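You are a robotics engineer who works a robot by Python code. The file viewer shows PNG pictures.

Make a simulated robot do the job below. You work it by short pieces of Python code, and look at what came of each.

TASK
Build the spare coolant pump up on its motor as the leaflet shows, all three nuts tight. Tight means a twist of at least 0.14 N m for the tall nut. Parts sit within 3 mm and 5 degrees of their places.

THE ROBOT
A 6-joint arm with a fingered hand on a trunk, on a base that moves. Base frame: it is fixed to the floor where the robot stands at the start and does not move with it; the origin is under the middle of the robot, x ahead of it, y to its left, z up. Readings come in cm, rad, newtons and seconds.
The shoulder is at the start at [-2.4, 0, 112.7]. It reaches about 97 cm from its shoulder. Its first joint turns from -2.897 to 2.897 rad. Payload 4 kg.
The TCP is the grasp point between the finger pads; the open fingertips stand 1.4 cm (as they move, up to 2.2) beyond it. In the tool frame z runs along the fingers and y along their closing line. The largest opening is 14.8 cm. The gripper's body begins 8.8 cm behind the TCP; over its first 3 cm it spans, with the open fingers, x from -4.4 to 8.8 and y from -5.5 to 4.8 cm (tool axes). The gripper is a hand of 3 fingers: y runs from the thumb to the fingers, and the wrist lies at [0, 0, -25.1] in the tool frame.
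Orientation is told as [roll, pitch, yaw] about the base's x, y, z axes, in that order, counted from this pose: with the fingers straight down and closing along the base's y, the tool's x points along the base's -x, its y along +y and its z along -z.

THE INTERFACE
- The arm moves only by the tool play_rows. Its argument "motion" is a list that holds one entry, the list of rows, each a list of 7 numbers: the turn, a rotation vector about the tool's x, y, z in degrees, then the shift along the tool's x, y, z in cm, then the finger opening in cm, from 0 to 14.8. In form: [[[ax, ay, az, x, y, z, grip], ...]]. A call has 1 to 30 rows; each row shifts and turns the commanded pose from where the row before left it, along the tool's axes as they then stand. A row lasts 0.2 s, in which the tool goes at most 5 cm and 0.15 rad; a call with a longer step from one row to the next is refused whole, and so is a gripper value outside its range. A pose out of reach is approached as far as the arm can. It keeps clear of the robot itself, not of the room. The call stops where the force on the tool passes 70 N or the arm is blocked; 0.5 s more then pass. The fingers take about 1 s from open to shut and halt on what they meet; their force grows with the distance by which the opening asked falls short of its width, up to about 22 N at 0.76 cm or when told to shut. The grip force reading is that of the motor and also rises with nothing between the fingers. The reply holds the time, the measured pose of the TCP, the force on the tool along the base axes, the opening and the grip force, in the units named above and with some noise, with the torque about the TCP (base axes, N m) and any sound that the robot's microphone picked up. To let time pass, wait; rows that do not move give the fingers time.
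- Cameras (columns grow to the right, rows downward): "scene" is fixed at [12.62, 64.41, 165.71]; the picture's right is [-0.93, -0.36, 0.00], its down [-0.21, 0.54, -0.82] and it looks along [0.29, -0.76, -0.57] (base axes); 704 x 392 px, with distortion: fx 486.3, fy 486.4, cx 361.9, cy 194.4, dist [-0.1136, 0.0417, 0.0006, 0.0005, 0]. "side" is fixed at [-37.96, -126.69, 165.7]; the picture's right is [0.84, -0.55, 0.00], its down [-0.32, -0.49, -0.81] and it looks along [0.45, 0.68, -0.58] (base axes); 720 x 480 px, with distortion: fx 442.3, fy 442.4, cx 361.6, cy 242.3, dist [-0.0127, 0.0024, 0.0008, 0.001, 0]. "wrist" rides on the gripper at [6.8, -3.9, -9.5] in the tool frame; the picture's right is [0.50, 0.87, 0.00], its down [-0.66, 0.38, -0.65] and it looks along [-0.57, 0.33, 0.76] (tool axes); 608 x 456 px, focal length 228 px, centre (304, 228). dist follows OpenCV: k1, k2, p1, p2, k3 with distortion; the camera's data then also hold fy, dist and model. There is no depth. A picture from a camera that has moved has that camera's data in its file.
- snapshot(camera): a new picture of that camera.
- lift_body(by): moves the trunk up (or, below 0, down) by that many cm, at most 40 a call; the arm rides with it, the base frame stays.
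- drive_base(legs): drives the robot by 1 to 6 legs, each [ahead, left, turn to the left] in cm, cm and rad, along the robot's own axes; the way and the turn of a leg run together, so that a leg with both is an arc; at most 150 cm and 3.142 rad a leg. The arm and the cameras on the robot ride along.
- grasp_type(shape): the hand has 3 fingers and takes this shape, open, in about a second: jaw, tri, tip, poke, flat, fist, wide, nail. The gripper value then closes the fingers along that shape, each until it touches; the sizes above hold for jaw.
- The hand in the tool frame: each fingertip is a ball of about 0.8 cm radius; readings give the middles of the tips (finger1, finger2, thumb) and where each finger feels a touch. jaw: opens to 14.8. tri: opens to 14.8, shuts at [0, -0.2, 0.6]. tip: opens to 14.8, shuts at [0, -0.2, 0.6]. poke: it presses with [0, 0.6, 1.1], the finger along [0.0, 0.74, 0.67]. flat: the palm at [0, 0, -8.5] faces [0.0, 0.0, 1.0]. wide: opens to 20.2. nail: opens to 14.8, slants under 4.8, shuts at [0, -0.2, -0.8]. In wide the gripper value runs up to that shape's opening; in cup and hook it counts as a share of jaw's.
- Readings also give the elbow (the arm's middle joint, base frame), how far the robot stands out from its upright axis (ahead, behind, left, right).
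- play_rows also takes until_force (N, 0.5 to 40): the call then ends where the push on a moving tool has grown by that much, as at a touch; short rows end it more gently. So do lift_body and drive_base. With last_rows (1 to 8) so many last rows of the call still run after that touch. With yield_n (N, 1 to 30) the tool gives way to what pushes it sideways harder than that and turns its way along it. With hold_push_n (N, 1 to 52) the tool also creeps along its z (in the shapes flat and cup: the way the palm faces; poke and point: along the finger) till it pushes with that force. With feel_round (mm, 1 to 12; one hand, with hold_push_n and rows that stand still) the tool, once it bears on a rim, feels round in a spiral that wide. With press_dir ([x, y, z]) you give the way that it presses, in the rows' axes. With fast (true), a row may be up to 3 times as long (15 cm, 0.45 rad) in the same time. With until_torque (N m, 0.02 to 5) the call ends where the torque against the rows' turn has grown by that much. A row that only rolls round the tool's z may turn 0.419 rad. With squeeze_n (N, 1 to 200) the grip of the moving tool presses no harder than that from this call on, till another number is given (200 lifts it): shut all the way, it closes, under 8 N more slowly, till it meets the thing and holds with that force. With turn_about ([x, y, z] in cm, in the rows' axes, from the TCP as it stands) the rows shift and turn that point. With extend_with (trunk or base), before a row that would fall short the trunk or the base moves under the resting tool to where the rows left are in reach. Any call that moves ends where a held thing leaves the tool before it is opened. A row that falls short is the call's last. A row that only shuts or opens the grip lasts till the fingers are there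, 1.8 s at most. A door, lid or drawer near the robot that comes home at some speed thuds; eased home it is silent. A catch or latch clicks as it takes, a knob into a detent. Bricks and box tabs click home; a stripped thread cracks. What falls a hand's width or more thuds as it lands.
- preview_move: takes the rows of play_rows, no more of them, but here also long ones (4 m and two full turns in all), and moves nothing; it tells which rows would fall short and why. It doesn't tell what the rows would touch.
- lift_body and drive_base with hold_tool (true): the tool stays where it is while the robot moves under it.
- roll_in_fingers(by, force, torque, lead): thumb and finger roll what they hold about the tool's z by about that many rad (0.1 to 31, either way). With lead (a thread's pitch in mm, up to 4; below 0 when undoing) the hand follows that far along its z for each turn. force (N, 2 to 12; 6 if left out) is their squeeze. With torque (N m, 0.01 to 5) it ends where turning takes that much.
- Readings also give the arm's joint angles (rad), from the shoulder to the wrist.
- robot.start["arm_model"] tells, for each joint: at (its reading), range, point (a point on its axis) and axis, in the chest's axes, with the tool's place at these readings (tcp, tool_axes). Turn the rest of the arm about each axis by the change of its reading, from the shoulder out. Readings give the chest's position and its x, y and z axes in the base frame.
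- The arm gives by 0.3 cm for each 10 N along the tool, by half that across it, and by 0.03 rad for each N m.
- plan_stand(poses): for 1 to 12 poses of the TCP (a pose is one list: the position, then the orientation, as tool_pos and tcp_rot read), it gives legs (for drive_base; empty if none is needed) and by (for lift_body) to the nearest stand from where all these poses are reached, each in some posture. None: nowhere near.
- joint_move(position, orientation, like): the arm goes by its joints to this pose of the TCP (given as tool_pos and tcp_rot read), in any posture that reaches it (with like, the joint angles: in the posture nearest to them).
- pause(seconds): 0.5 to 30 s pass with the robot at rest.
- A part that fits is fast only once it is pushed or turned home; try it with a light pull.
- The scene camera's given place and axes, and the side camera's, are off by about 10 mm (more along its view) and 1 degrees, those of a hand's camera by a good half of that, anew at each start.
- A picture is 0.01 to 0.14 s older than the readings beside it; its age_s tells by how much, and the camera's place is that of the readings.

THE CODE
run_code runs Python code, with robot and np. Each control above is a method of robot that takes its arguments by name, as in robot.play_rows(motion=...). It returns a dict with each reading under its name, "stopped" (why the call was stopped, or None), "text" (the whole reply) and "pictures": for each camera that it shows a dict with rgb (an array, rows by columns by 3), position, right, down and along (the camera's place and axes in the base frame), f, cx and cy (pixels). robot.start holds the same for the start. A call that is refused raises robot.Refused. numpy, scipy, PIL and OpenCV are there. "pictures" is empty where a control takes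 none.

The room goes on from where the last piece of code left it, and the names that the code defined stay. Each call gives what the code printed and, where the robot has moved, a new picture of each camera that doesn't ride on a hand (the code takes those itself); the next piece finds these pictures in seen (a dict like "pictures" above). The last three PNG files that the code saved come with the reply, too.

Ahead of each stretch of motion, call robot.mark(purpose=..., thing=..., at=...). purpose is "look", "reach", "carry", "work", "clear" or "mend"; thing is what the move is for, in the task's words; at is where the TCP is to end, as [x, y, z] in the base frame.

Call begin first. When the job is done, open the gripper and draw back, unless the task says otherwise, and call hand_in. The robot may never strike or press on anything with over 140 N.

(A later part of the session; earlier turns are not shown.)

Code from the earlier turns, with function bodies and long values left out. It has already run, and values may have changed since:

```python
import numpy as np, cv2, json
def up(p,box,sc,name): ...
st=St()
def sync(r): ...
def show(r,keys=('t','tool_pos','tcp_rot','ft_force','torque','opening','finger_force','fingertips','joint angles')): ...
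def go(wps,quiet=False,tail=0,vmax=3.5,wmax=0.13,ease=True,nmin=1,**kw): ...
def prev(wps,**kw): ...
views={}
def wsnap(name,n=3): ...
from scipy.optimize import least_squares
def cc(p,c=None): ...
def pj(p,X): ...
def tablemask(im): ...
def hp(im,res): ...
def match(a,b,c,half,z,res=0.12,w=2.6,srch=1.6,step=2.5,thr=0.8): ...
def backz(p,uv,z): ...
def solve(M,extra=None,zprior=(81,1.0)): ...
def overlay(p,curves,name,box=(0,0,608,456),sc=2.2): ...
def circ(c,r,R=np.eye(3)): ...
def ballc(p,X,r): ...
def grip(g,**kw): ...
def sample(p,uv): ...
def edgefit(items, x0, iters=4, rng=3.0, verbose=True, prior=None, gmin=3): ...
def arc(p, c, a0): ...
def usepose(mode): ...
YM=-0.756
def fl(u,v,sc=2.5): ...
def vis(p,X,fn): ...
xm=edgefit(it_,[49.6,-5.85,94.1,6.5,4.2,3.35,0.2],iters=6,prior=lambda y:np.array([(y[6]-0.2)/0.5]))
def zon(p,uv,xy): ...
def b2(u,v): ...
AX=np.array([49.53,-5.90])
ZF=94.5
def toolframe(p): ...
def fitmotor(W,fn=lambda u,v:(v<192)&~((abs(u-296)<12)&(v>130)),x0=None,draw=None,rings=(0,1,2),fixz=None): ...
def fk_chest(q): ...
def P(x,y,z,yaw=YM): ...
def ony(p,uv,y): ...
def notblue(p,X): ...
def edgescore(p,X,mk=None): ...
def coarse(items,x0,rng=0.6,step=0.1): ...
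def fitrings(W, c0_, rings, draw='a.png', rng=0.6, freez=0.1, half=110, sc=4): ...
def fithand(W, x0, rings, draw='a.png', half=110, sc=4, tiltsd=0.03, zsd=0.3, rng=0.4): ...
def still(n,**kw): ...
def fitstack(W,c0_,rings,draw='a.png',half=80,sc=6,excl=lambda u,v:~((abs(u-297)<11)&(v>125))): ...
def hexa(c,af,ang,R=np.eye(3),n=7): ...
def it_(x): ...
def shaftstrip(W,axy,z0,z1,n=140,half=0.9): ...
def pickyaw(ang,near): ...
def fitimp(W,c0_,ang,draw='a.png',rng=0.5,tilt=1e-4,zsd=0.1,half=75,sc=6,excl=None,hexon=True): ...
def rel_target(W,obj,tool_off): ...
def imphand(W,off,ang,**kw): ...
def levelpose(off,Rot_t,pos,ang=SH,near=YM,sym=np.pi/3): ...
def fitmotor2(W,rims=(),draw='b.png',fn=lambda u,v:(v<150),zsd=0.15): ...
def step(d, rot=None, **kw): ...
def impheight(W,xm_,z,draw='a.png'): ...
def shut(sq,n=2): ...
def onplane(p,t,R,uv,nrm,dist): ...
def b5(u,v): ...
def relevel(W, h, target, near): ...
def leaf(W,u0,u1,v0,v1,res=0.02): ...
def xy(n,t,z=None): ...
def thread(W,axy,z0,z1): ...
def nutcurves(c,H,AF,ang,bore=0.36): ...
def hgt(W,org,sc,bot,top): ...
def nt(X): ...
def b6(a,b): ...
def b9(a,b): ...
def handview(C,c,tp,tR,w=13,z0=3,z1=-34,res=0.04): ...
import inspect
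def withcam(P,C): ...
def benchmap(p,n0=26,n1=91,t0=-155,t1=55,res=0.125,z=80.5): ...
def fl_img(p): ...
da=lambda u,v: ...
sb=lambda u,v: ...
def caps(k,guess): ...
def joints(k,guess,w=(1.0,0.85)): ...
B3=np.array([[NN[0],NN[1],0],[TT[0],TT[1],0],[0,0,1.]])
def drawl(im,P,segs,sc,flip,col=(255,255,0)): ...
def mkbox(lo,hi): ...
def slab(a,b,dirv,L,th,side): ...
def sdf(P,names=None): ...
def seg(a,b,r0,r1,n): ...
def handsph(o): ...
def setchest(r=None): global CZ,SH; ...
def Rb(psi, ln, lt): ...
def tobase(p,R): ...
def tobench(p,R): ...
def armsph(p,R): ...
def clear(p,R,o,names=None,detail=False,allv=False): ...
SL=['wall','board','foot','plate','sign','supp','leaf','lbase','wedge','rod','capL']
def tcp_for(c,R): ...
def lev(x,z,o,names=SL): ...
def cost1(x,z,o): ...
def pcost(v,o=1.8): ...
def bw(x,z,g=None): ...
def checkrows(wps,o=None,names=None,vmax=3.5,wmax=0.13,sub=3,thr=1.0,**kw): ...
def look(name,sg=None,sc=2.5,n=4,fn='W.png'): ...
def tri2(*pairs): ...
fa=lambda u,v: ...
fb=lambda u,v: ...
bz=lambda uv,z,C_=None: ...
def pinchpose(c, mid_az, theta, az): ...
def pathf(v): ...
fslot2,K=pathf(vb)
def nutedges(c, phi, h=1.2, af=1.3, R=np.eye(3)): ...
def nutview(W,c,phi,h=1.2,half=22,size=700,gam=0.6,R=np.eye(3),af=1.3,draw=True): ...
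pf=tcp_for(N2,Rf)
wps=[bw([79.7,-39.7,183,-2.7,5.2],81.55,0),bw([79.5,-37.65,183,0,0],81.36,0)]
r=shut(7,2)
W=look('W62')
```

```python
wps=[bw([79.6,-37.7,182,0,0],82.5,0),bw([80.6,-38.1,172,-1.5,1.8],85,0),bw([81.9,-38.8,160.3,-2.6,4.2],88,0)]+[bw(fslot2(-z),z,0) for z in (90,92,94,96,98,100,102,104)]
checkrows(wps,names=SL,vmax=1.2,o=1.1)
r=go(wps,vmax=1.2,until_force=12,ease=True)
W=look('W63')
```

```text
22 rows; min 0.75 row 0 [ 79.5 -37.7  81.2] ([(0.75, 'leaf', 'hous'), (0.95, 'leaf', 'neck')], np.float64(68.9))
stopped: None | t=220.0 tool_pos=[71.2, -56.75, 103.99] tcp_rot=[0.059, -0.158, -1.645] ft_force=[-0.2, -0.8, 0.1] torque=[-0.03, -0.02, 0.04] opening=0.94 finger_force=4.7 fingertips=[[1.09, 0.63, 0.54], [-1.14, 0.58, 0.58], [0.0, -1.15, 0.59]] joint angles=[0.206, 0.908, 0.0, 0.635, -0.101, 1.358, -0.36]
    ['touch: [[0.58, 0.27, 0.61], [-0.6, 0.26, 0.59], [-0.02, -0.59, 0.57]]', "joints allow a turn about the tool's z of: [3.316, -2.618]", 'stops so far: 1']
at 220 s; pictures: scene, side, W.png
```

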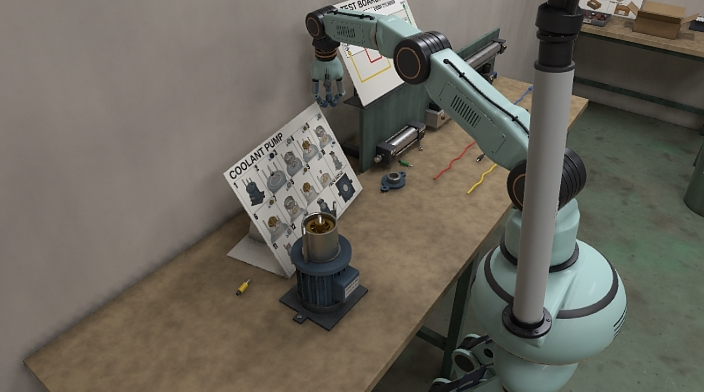

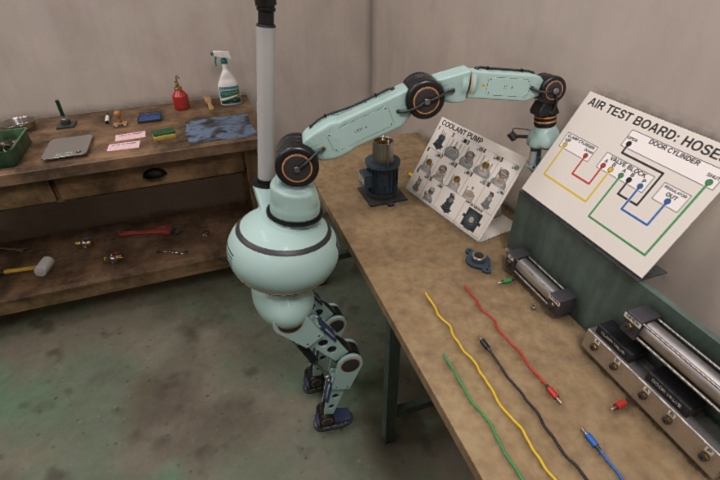

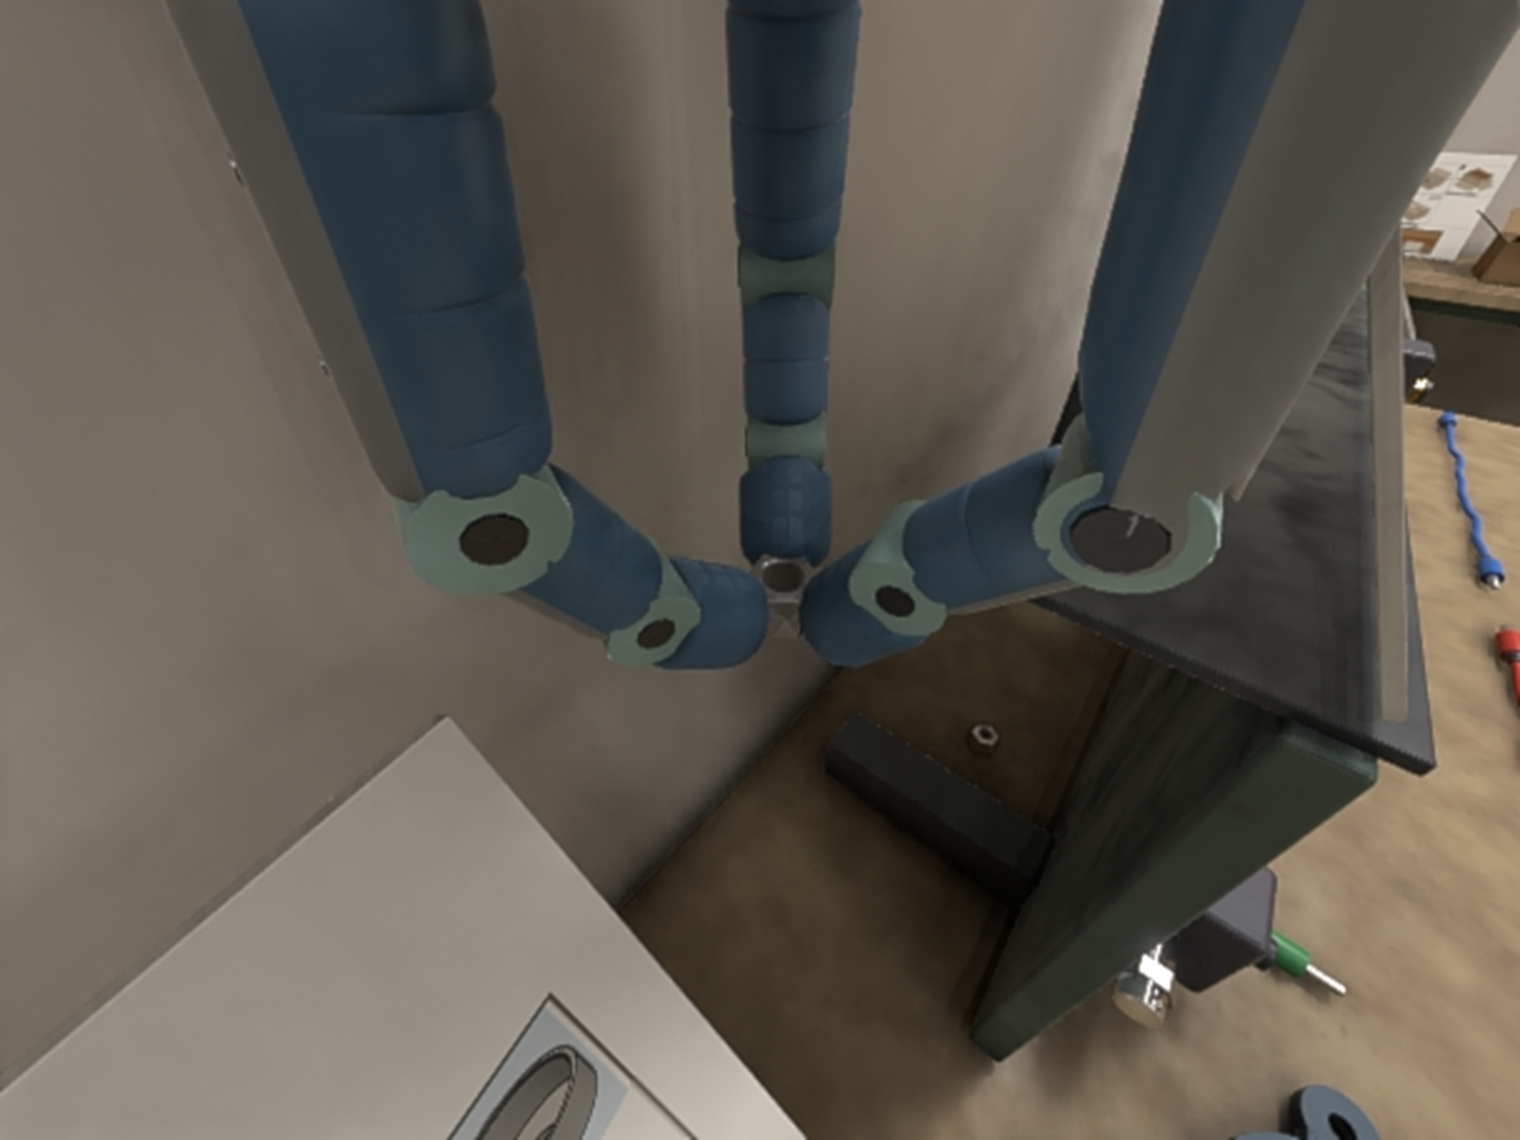

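```python
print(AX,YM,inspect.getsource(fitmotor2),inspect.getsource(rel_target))
wps=[bw([80.8,-37.7,130,-4,7],108,0),bw([74,-32,140,-2,3],110.5,0),(np.array([53,-13,109.3]),YM-0.1,0),(np.array([AX[0],AX[1],106.7]),YM,0)]
checkrows(wps,names=SL,vmax=3.5,o=1.1)
r=go(wps,vmax=3.5)
W=look('W64')
```

```text
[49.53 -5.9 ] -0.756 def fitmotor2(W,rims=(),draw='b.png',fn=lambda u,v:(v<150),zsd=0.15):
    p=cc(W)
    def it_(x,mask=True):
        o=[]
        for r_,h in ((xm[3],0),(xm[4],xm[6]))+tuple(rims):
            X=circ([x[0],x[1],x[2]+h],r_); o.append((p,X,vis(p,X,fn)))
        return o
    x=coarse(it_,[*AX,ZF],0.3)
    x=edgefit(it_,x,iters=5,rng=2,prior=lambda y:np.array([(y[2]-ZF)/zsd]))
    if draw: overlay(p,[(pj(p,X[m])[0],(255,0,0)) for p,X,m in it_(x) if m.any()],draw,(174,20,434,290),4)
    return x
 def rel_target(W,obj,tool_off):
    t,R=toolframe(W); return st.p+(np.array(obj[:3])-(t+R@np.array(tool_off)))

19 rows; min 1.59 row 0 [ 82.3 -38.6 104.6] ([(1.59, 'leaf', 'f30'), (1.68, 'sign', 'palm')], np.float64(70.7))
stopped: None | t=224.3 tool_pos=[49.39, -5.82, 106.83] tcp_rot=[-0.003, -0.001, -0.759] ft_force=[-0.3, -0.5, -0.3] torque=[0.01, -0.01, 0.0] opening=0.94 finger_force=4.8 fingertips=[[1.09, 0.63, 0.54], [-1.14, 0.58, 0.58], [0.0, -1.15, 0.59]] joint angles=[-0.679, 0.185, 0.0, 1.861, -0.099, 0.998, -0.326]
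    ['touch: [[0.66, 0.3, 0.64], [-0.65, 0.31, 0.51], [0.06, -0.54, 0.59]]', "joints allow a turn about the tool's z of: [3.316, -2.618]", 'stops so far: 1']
at 224 s; pictures: scene, side, W.png
```

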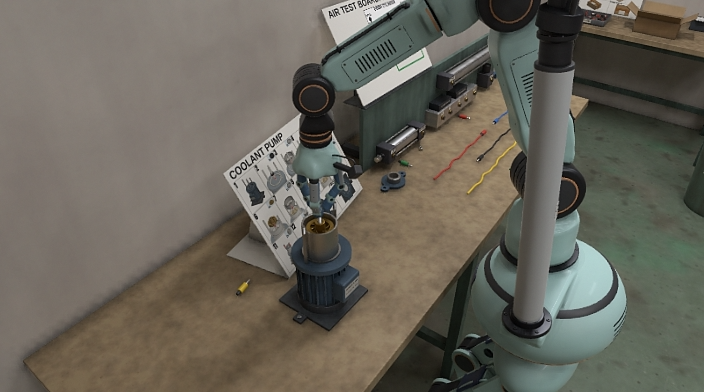

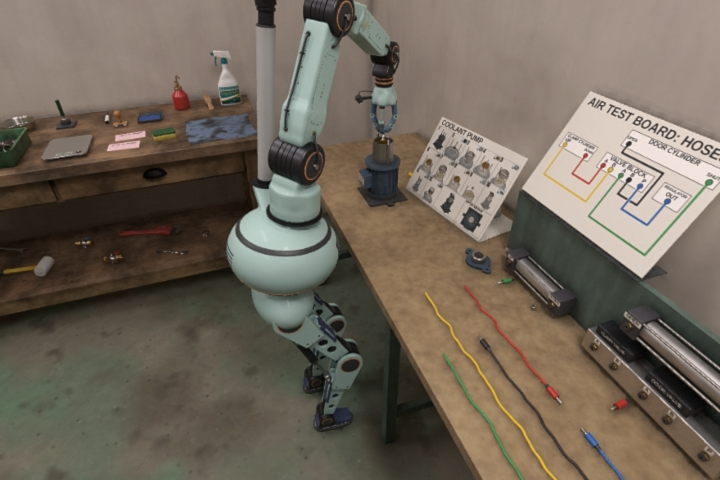

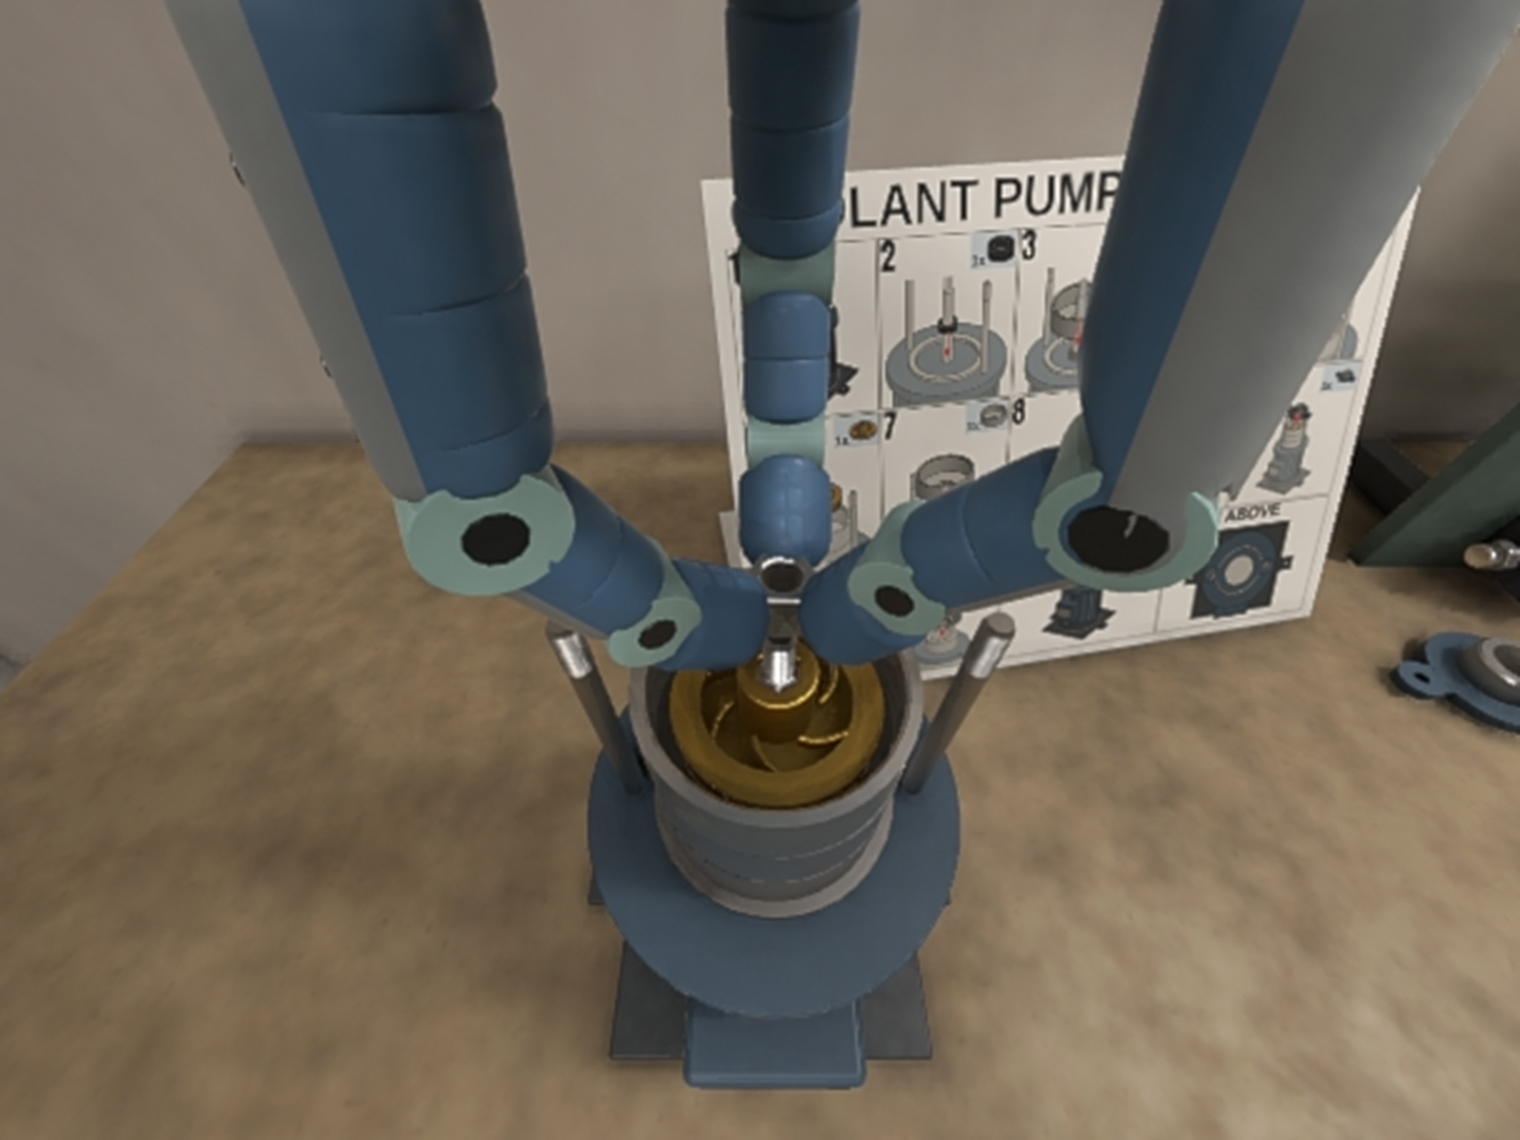

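```python
W=wsnap('W64',10);usepose('pic');C=cc(W);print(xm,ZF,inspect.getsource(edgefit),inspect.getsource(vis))
def it_(x):
    o=[]
    for r_,z in ((xm[3],x[2]),(3.75,x[5]),(3.45,x[5])):
        X=circ([x[0] if z==x[2] else x[3],x[1] if z==x[2] else x[4],z],r_);o.append((C,X,vis(C,X,lambda u,v:(v<186))))
    return o
x=fitmotor2(W,draw=None);print(x)
y=edgefit(it_,np.array([*x,x[0],x[1],x[2]+7.6]),iters=6,rng=2,prior=lambda y:np.array([(y[2]-ZF)/.3]));print(y)
overlay(C,[(pj(C,X[m])[0],(255,0,0)) for p,X,m in it_(y)],'b.png',(200,30,400,250),5)
tp,tR=toolframe(W);print('tool',tp)
F=np.ascontiguousarray((255*(W['rgb'][::-1,::-1]/255.)**.8).astype(np.uint8));up(F,(272,210,352,300),12,'a.png')
```

```text
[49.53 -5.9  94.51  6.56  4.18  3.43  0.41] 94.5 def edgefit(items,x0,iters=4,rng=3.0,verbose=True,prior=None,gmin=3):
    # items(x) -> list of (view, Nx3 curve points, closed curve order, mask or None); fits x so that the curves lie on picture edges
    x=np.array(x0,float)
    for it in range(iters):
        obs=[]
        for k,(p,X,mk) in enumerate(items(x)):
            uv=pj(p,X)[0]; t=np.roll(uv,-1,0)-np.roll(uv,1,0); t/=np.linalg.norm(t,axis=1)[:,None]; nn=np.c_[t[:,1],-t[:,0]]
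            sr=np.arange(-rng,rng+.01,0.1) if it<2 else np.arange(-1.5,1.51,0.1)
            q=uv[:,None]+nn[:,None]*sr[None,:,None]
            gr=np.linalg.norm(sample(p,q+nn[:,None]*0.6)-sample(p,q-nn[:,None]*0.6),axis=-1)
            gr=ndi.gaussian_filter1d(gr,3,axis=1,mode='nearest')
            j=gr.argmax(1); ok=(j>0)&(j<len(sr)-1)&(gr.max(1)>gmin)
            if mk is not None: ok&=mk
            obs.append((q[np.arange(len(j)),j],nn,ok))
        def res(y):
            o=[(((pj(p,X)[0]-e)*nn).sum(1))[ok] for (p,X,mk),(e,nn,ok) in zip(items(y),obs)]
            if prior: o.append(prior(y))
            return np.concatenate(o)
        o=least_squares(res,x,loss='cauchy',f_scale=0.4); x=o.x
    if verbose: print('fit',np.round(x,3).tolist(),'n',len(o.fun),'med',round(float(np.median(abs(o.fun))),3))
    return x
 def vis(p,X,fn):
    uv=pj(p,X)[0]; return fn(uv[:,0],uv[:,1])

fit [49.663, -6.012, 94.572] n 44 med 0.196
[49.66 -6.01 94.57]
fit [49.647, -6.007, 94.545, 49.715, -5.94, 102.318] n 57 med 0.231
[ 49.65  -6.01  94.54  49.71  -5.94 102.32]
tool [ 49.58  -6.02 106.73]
at 224 s; pictures: b.png, a.png
```

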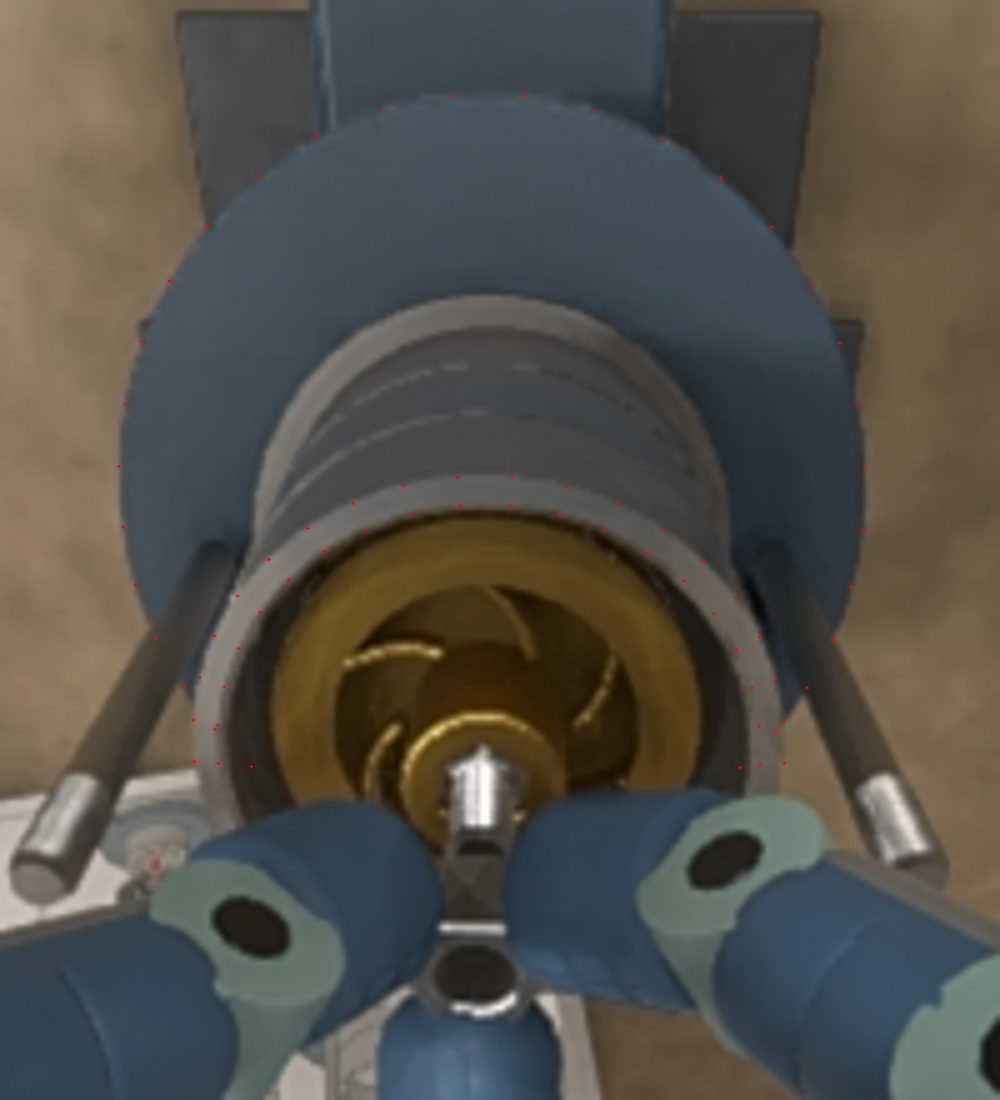

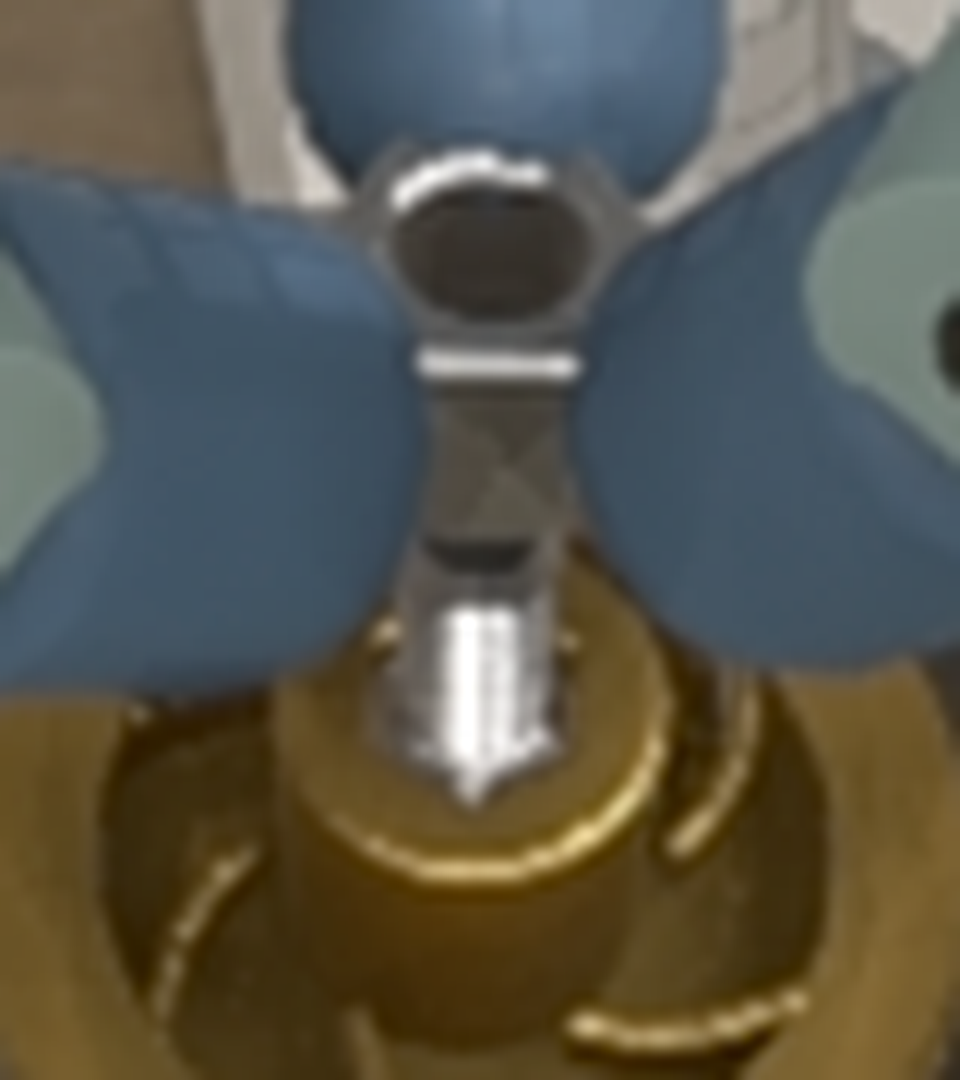

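```python
fz=lambda u,v:(607-(272+(u+.5)/12-.5),455-(210+(v+.5)/12-.5))
for zt in (0.1,0.25,0.4):
    X=onplane(C,tp,tR,fz(492,250),np.array([0,0,1.]),zt);a=onplane(C,tp,tR,fz(335,222),np.array([0,0,1.]),zt);b=onplane(C,tp,tR,fz(645,228),np.array([0,0,1.]),zt);e=onplane(C,tp,tR,fz(498,378),np.array([0,0,1.]),zt)
    eb=onplane(C,tp,tR,fz(495,540),np.array([0,0,1.]),zt+1.1)
    print(zt,X.round(2),np.linalg.norm(a-b).round(2),e.round(2),np.linalg.norm(e-X).round(2),eb.round(2))
def it_(x): 
    X=circ([x[0],x[1],x[2]],x[3]);return [(C,X,vis(C,X,lambda u,v:(v<189)))]
for z in (102.3,102.45,102.6):
    P=backz(C,np.array([fz(*q) for q in ((275,720),(300,800),(370,862),(470,885),(570,860),(650,780),(672,700))]),z)
    o=least_squares(lambda x:np.linalg.norm(P[:,:2]-x[:2],axis=1)-x[2],[*AX,1.]);print(z,o.x.round(2))
for z in (103.9,104.0,104.1,104.2): print(z,backz(C,fz(478,575),z)[0].round(2))
```

```text
0.1 [ 0.26 -0.1   0.1 ] 1.27 [ 0.83 -0.43  0.1 ] 0.65 [ 0.83 -0.45  1.2 ]
0.25 [ 0.15 -0.04  0.25] 1.29 [ 0.72 -0.38  0.25] 0.67 [ 0.74 -0.41  1.35]
0.4 [0.04 0.02 0.4 ] 1.32 [ 0.62 -0.33  0.4 ] 0.68 [ 0.65 -0.36  1.5 ]
102.3 [49.77 -6.03  1.07]
102.45 [49.68 -6.01  1.05]
102.6 [49.6  -5.98  1.04]
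103.9 [ 49.54  -5.97 103.9 ]
104.0 [ 49.47  -5.96 104.  ]
104.1 [ 49.41  -5.94 104.1 ]
104.2 [ 49.35  -5.92 104.2 ]
at 224 s; pictures: none, as the robot has not moved
```

```python
r=step([0.11,-0.03,-0.85],nmin=3,tail=1)
def shaftfit(name):
    W=wsnap(name,8);usepose('pic');C=cc(W);tp,tR=toolframe(W)
    x=fitmotor2(W,draw=None)
    X=onplane(C,tp,tR,fz(492,250),np.array([0,0,1.]),0.4);nb=tp+tR@[X[0],X[1],1.5]
    print('axis',x.round(2),'nut bottom',nb.round(2),'d',(x[:2]-nb[:2]).round(2),'h over flange',round(nb[2]-x[2],2))
    F=np.ascontiguousarray((255*(W['rgb'][::-1,::-1]/255.)**.8).astype(np.uint8));up(F,(272,210,352,300),12,'a.png');return W,C,tp,tR,x
W,C,tp,tR,x=shaftfit('W65')
```

```text
stopped: None | t=225.3 tool_pos=[49.51, -5.87, 105.83] tcp_rot=[-0.003, -0.001, -0.759] ft_force=[0.7, 0.3, -0.9] torque=[0.0, 0.05, 0.0] opening=0.94 finger_force=5.0 fingertips=[[1.09, 0.63, 0.54], [-1.14, 0.58, 0.58], [0.0, -1.15, 0.59]] joint angles=[-0.674, 0.194, 0.0, 1.874, -0.098, 0.974, -0.33]
    ['touch: [[0.57, 0.31, 0.63], [-0.57, 0.28, 0.54], [-0.05, -0.58, 0.55]]', "joints allow a turn about the tool's z of: [3.316, -2.618]", 'stops so far: 1']
fit [49.674, -5.919, 94.478] n 41 med 0.102
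axis [49.67 -5.92 94.48] nut bottom [ 49.57  -6.01 104.24] d [0.1  0.09] h over flange 9.76
at 225 s; pictures: scene, side, a.png
```

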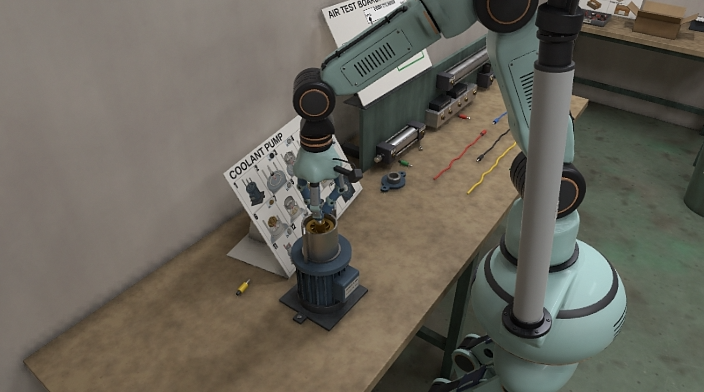

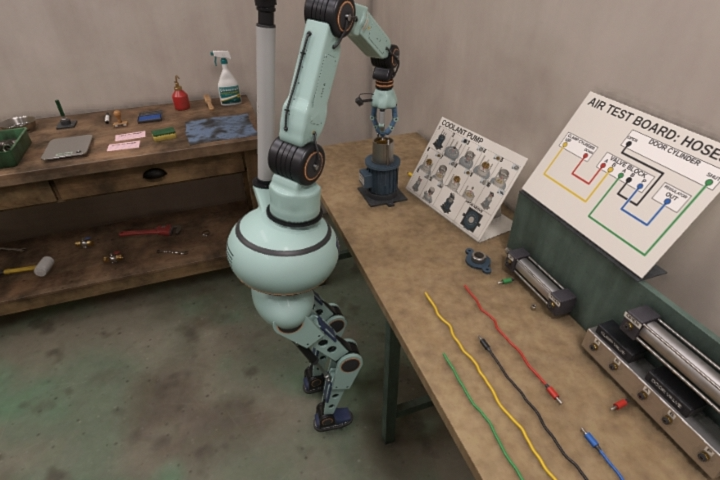

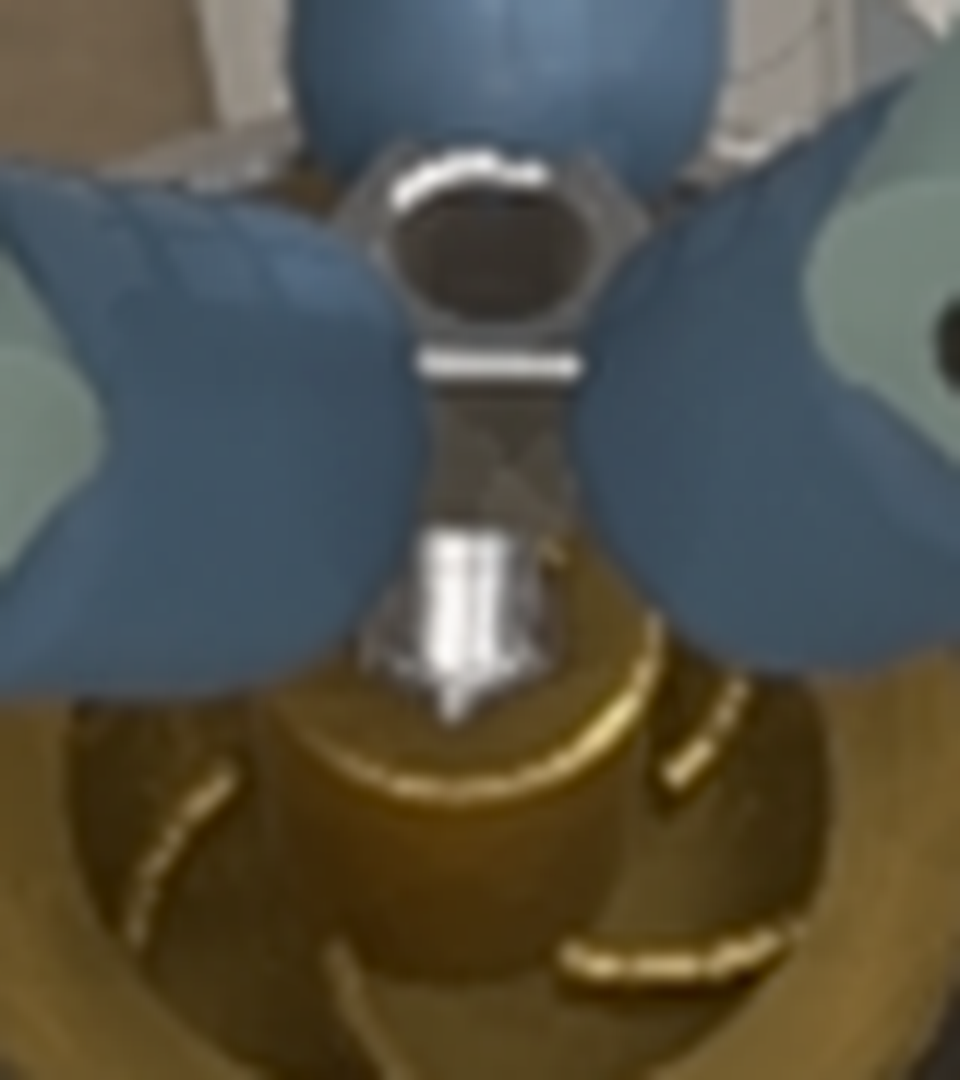

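```python
p0=st.p.copy()
r=go([(p0+[0.08,0.11,-0.05],None,0),(p0+[0.08,0.11,-0.9],None,0)],vmax=0.15,ease=False,until_force=3)
W,C,tp,tR,x=shaftfit('W66')
```

```text
stopped: None | t=227.1 tool_pos=[49.69, -5.8, 105.02] tcp_rot=[-0.003, -0.001, -0.759] ft_force=[-0.1, -0.4, -0.4] torque=[-0.02, -0.01, 0.01] opening=0.94 finger_force=4.5 fingertips=[[1.09, 0.63, 0.54], [-1.14, 0.58, 0.58], [0.0, -1.15, 0.59]] joint angles=[-0.674, 0.209, 0.0, 1.88, -0.099, 0.953, -0.326]
    ['touch: [[0.69, 0.26, 0.52], [-0.65, 0.26, 0.73], [0.02, -0.66, 0.65]]', "joints allow a turn about the tool's z of: [3.316, -2.618]", 'stops so far: 1']
fit [49.702, -5.945, 94.557] n 40 med 0.15
axis [49.7  -5.95 94.56] nut bottom [ 49.72  -5.89 103.45] d [-0.02 -0.05] h over flange 8.89
at 227 s; pictures: scene, side, a.png
```

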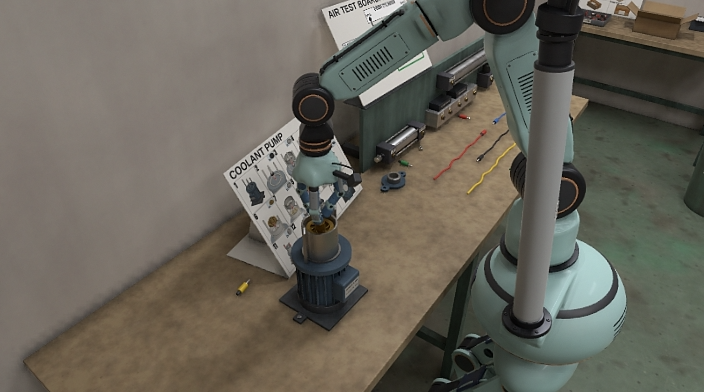

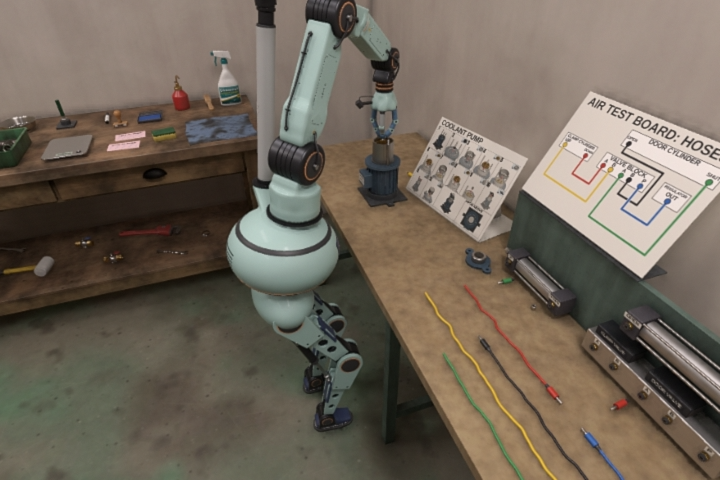

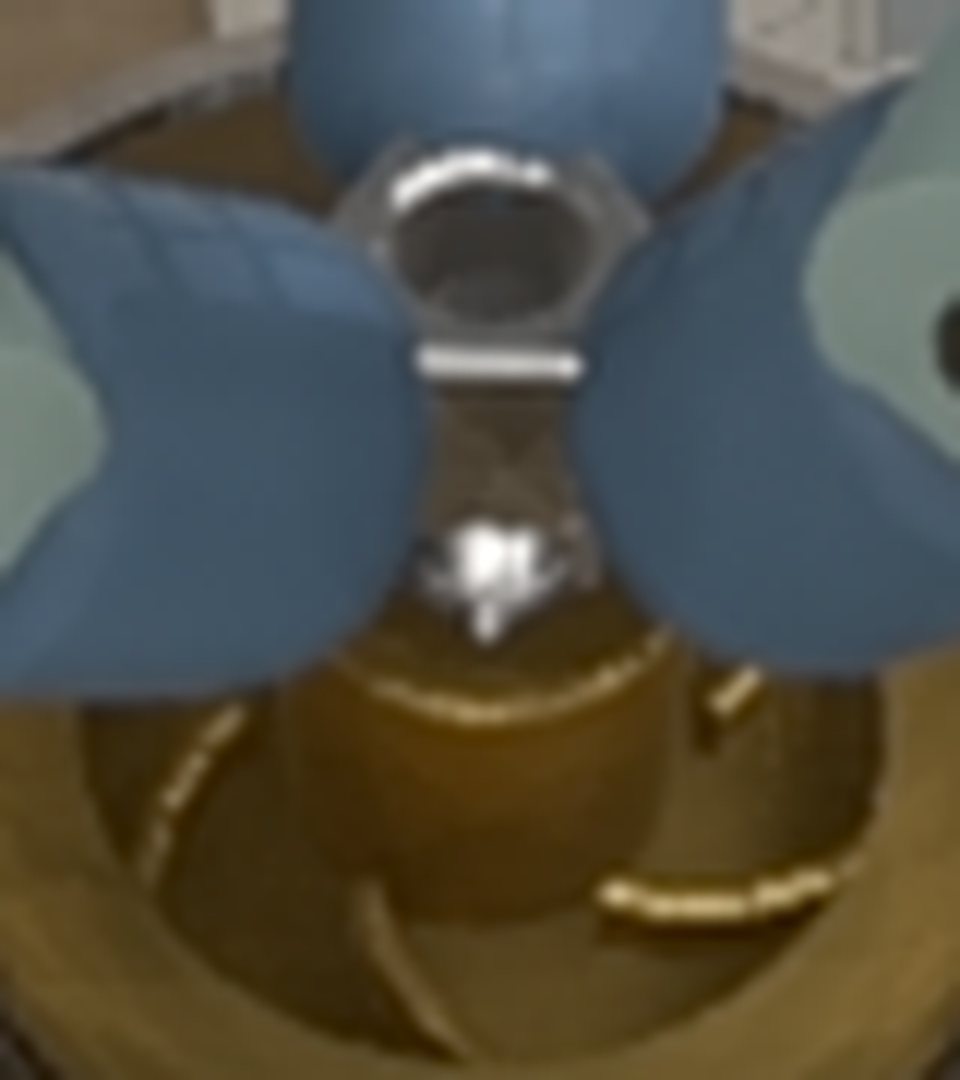

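```python
p0=st.p.copy()
r=go([(p0+[0,0,-1.0],None,0)],vmax=0.12,ease=False,until_force=2.5)
W,C,tp,tR,x=shaftfit('W67')
```

```text
stopped: stopped in row 7: the force on the tool changed by as much as was asked; the commanded pose now lies on the row's line, as far along as the tool got | t=229.1 tool_pos=[49.6, -5.99, 104.57] tcp_rot=[-0.003, -0.001, -0.759] ft_force=[-0.6, -1.0, 0.3] torque=[-0.02, -0.01, -0.01] opening=1.15 finger_force=5.6 fingertips=[[1.09, 0.63, 0.54], [-1.2, 0.51, 0.62], [-0.02, -1.15, 0.45]] joint angles=[-0.672, 0.216, 0.0, 1.887, -0.101, 0.939, -0.326]
    ['touch: [[0.49, 0.29, 0.47], [-0.6, 0.31, 0.6], [-0.02, -0.52, 0.55]]', "joints allow a turn about the tool's z of: [3.316, -2.618]", 'stops so far: 1', "stopped in row 7: the force on the tool changed by as much as was asked; the commanded pose now lies on the row's line, as far along as the tool got"]
fit [49.691, -5.818, 94.582] n 39 med 0.114
axis [49.69 -5.82 94.58] nut bottom [ 49.71  -5.81 103.01] d [-0.02 -0.01] h over flange 8.42
at 229 s; pictures: scene, side, a.png
```

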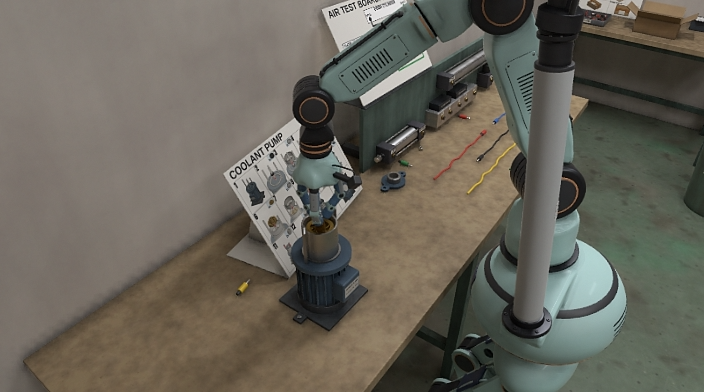

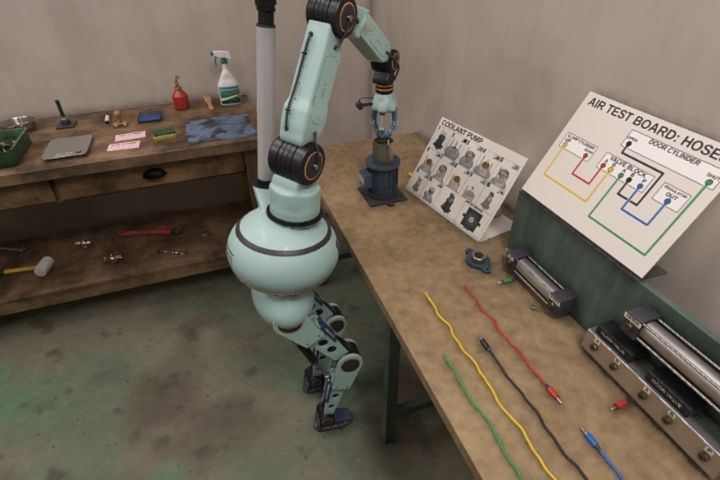

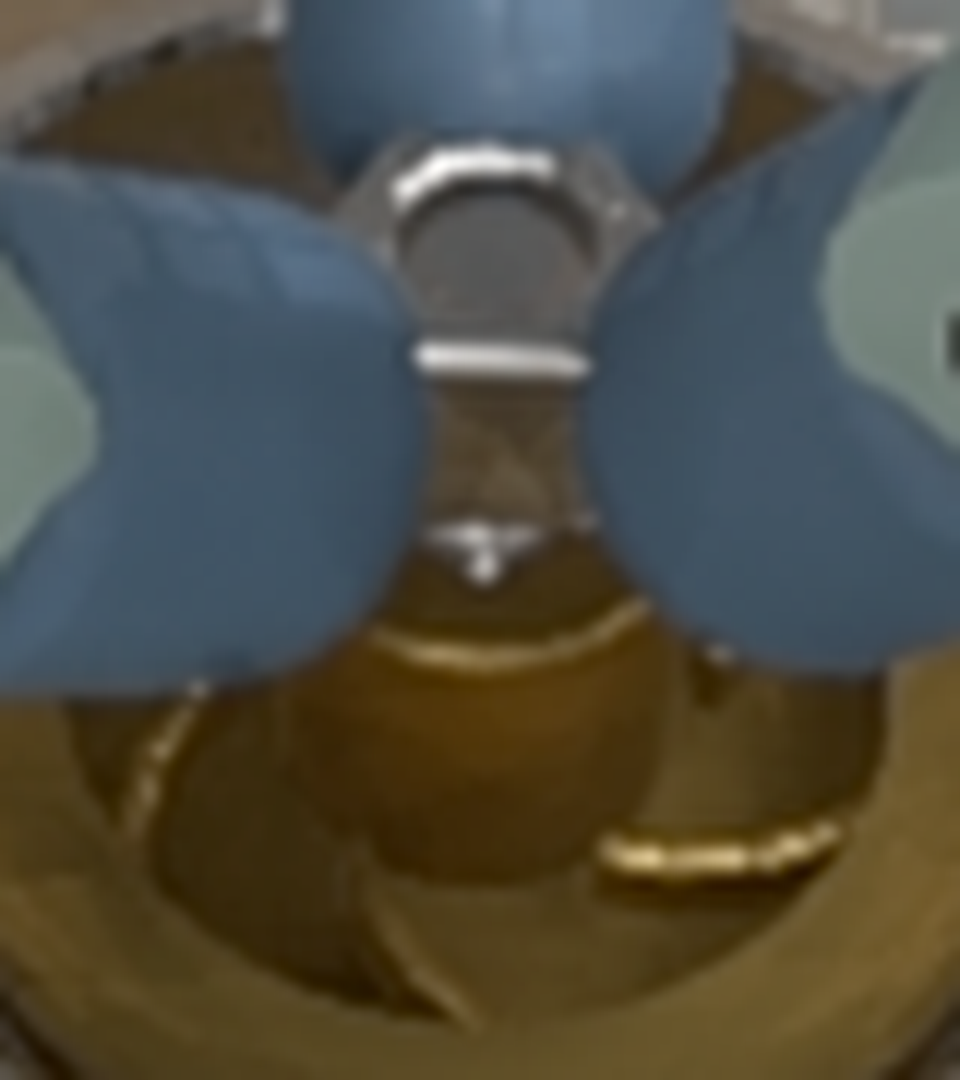

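```python
robot.mark(purpose='work',thing='tall nut',at=[49.6,-5.9,104.1])
r=robot.roll_in_fingers(by=12.5,lead=1.25,torque=0.2,force=6);sync(r);show(r);st.grip=r['opening']
W,C,tp,tR,x=shaftfit('W68')
```

```text
stopped: None | t=276.4 tool_pos=[49.62, -5.82, 104.15] tcp_rot=[-0.003, -0.006, -0.699] ft_force=[0.1, -0.5, 0.5] torque=[0.01, 0.01, -0.02] opening=1.73 finger_force=0.0 fingertips=[[1.42, 0.86, 0.58], [-1.49, 0.7, 0.62], [-0.01, -1.66, 0.62]] joint angles=[-0.674, 0.22, 0.0, 1.894, -0.108, 0.929, -0.38]
    ['mean force: [0.18, -0.07, 0.11]', 'stops so far: 1', 'fingers rolled: 12.497', 'strokes: 6']
fit [49.627, -5.95, 94.556] n 39 med 0.098
axis [49.63 -5.95 94.56] nut bottom [ 49.66  -5.93 102.55] d [-0.04 -0.02] h over flange 7.99
at 276 s; pictures: scene, side, a.png
```

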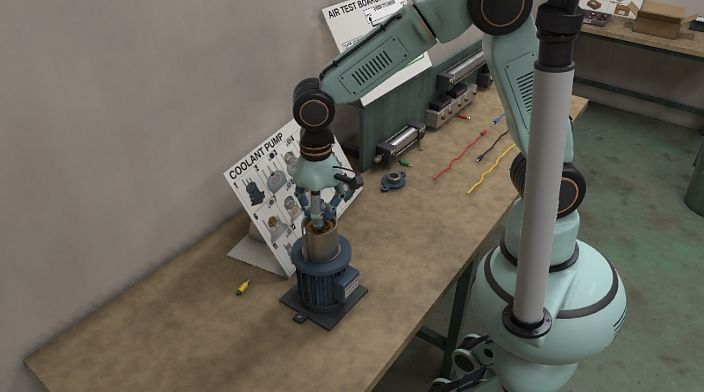

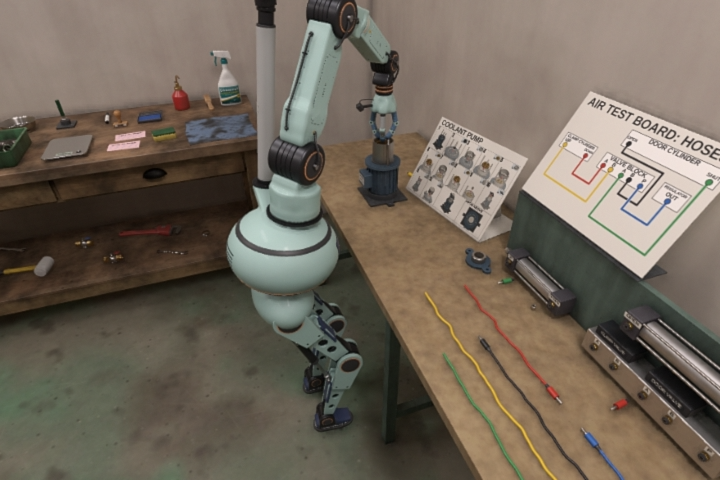

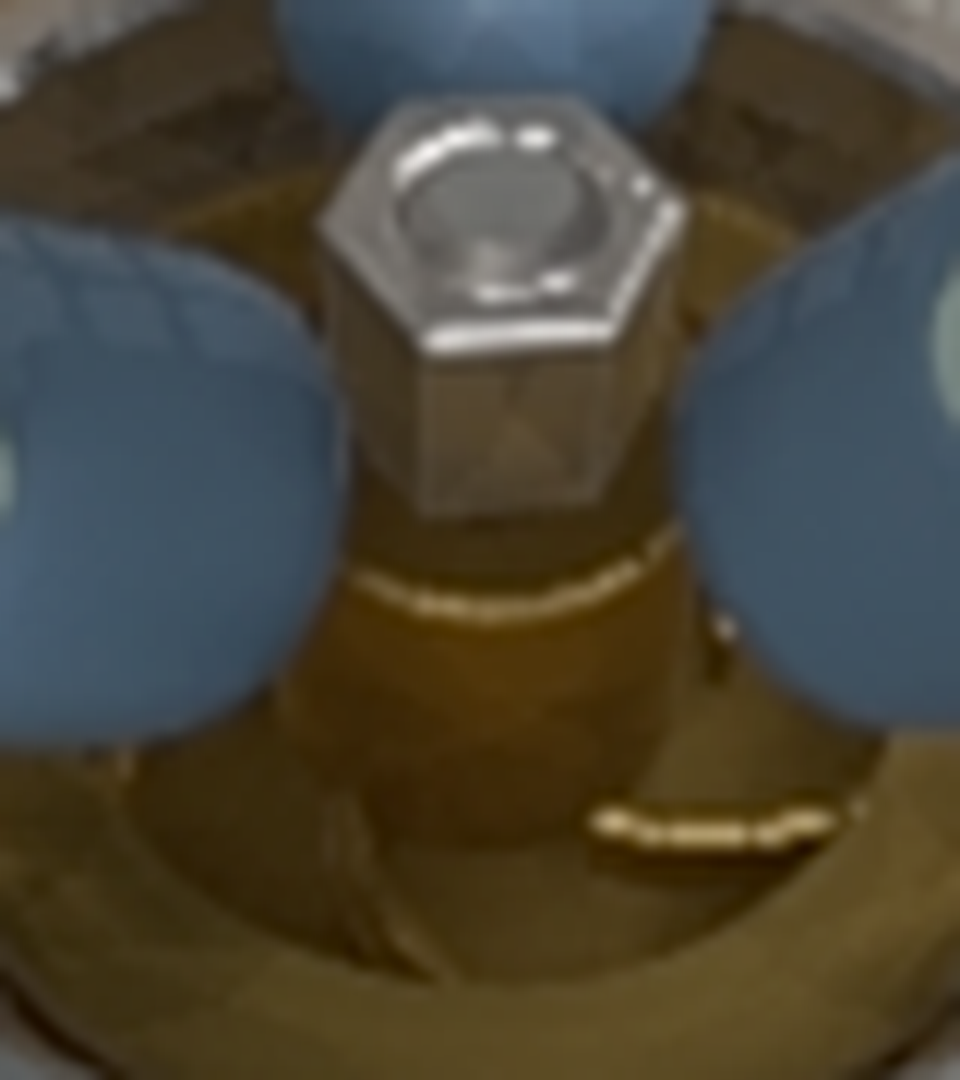

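```python
def zon2(C,uv,xy):
    o=least_squares(lambda z:pj(C,[xy[0],xy[1],z[0]])[0][0]-np.array(uv),[103.]);return round(o.x[0],2),o.fun.round(1)
def hexfit(C,pts,z0=103.8,ac=1.5):
    # pts: six top corners in order; free centre, height and yaw
    def res(x):
        a=np.radians(x[3]-60*np.arange(6));X=np.c_[x[0]+ac/2*np.cos(a),x[1]+ac/2*np.sin(a),np.full(6,x[2])];return (pj(C,X)[0]-pts).ravel()
    return min((least_squares(res,[*AX,z0,a0]) for a0 in range(0,360,60)),key=lambda o:o.cost)
print('now',zon2(C,fz(502,215),x[:2]),x[2],'before',zon2(cc(views['W67']),fz(497,243),[49.69,-5.82]),94.58)
o=hexfit(C,np.array([fz(*q) for q in ((318,228),(405,97),(582,93),(690,208),(612,340),(422,355))]));print(o.x.round(2),o.cost)
P=backz(C,np.array([fz(*q) for q in ((350,580),(420,608),(500,617),(600,595),(675,540))]),102.5);print(np.linalg.norm(P[:,:2]-x[:2],axis=1))
for z in (102.5,102.6,102.7,102.8): print(z,np.linalg.norm(backz(C,fz(510,510),z)[0][:2]-x[:2]).round(2))
print(r['text'])
```

```text
now (np.float64(103.91), array([-0.1, -0. ])) 94.55592062133485 before (np.float64(104.17), array([0., 0.])) 94.58
[ 49.36  -5.89 104.21  83.2 ] 0.406944131123056
[1.07 1.06 1.05 1.04 1.02]
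102.5 0.5
102.6 0.57
102.7 0.64
102.8 0.71
t: 276.4
tool_pos: [49.62, -5.82, 104.15]
tcp_rot: [-0.003, -0.006, -0.699]
ft_force: [0.1, -0.5, 0.5]
mean force: [0.18, -0.07, 0.11]
torque: [0.01, 0.01, -0.02]
opening: 1.73
finger_force: 0.0
shape: tip
fingertips: [[1.42, 0.86, 0.58], [-1.49, 0.7, 0.62], [-0.01, -1.66, 0.62]]
joint angles: [-0.674, 0.22, 0.0, 1.894, -0.108, 0.929, -0.38]
elbow: [22.83, -19.23, 146.82]
trunk travel left (down, up): [-27.6, 4.0]
robot x, y, heading: [10.3, -24.09, -0.24]
stands out: [40.1, 27.7, 35.6, 26.0]
chest position: [4.91, -22.58, 113.05]
chest axes: [[0.9624, -0.238, -0.1306], [0.24, 0.9708, 0.0], [0.1268, -0.0314, 0.9914]]
stops so far: 1
fingers rolled: 12.497
strokes: 6
at 276 s; pictures: none, as the robot has not moved
```

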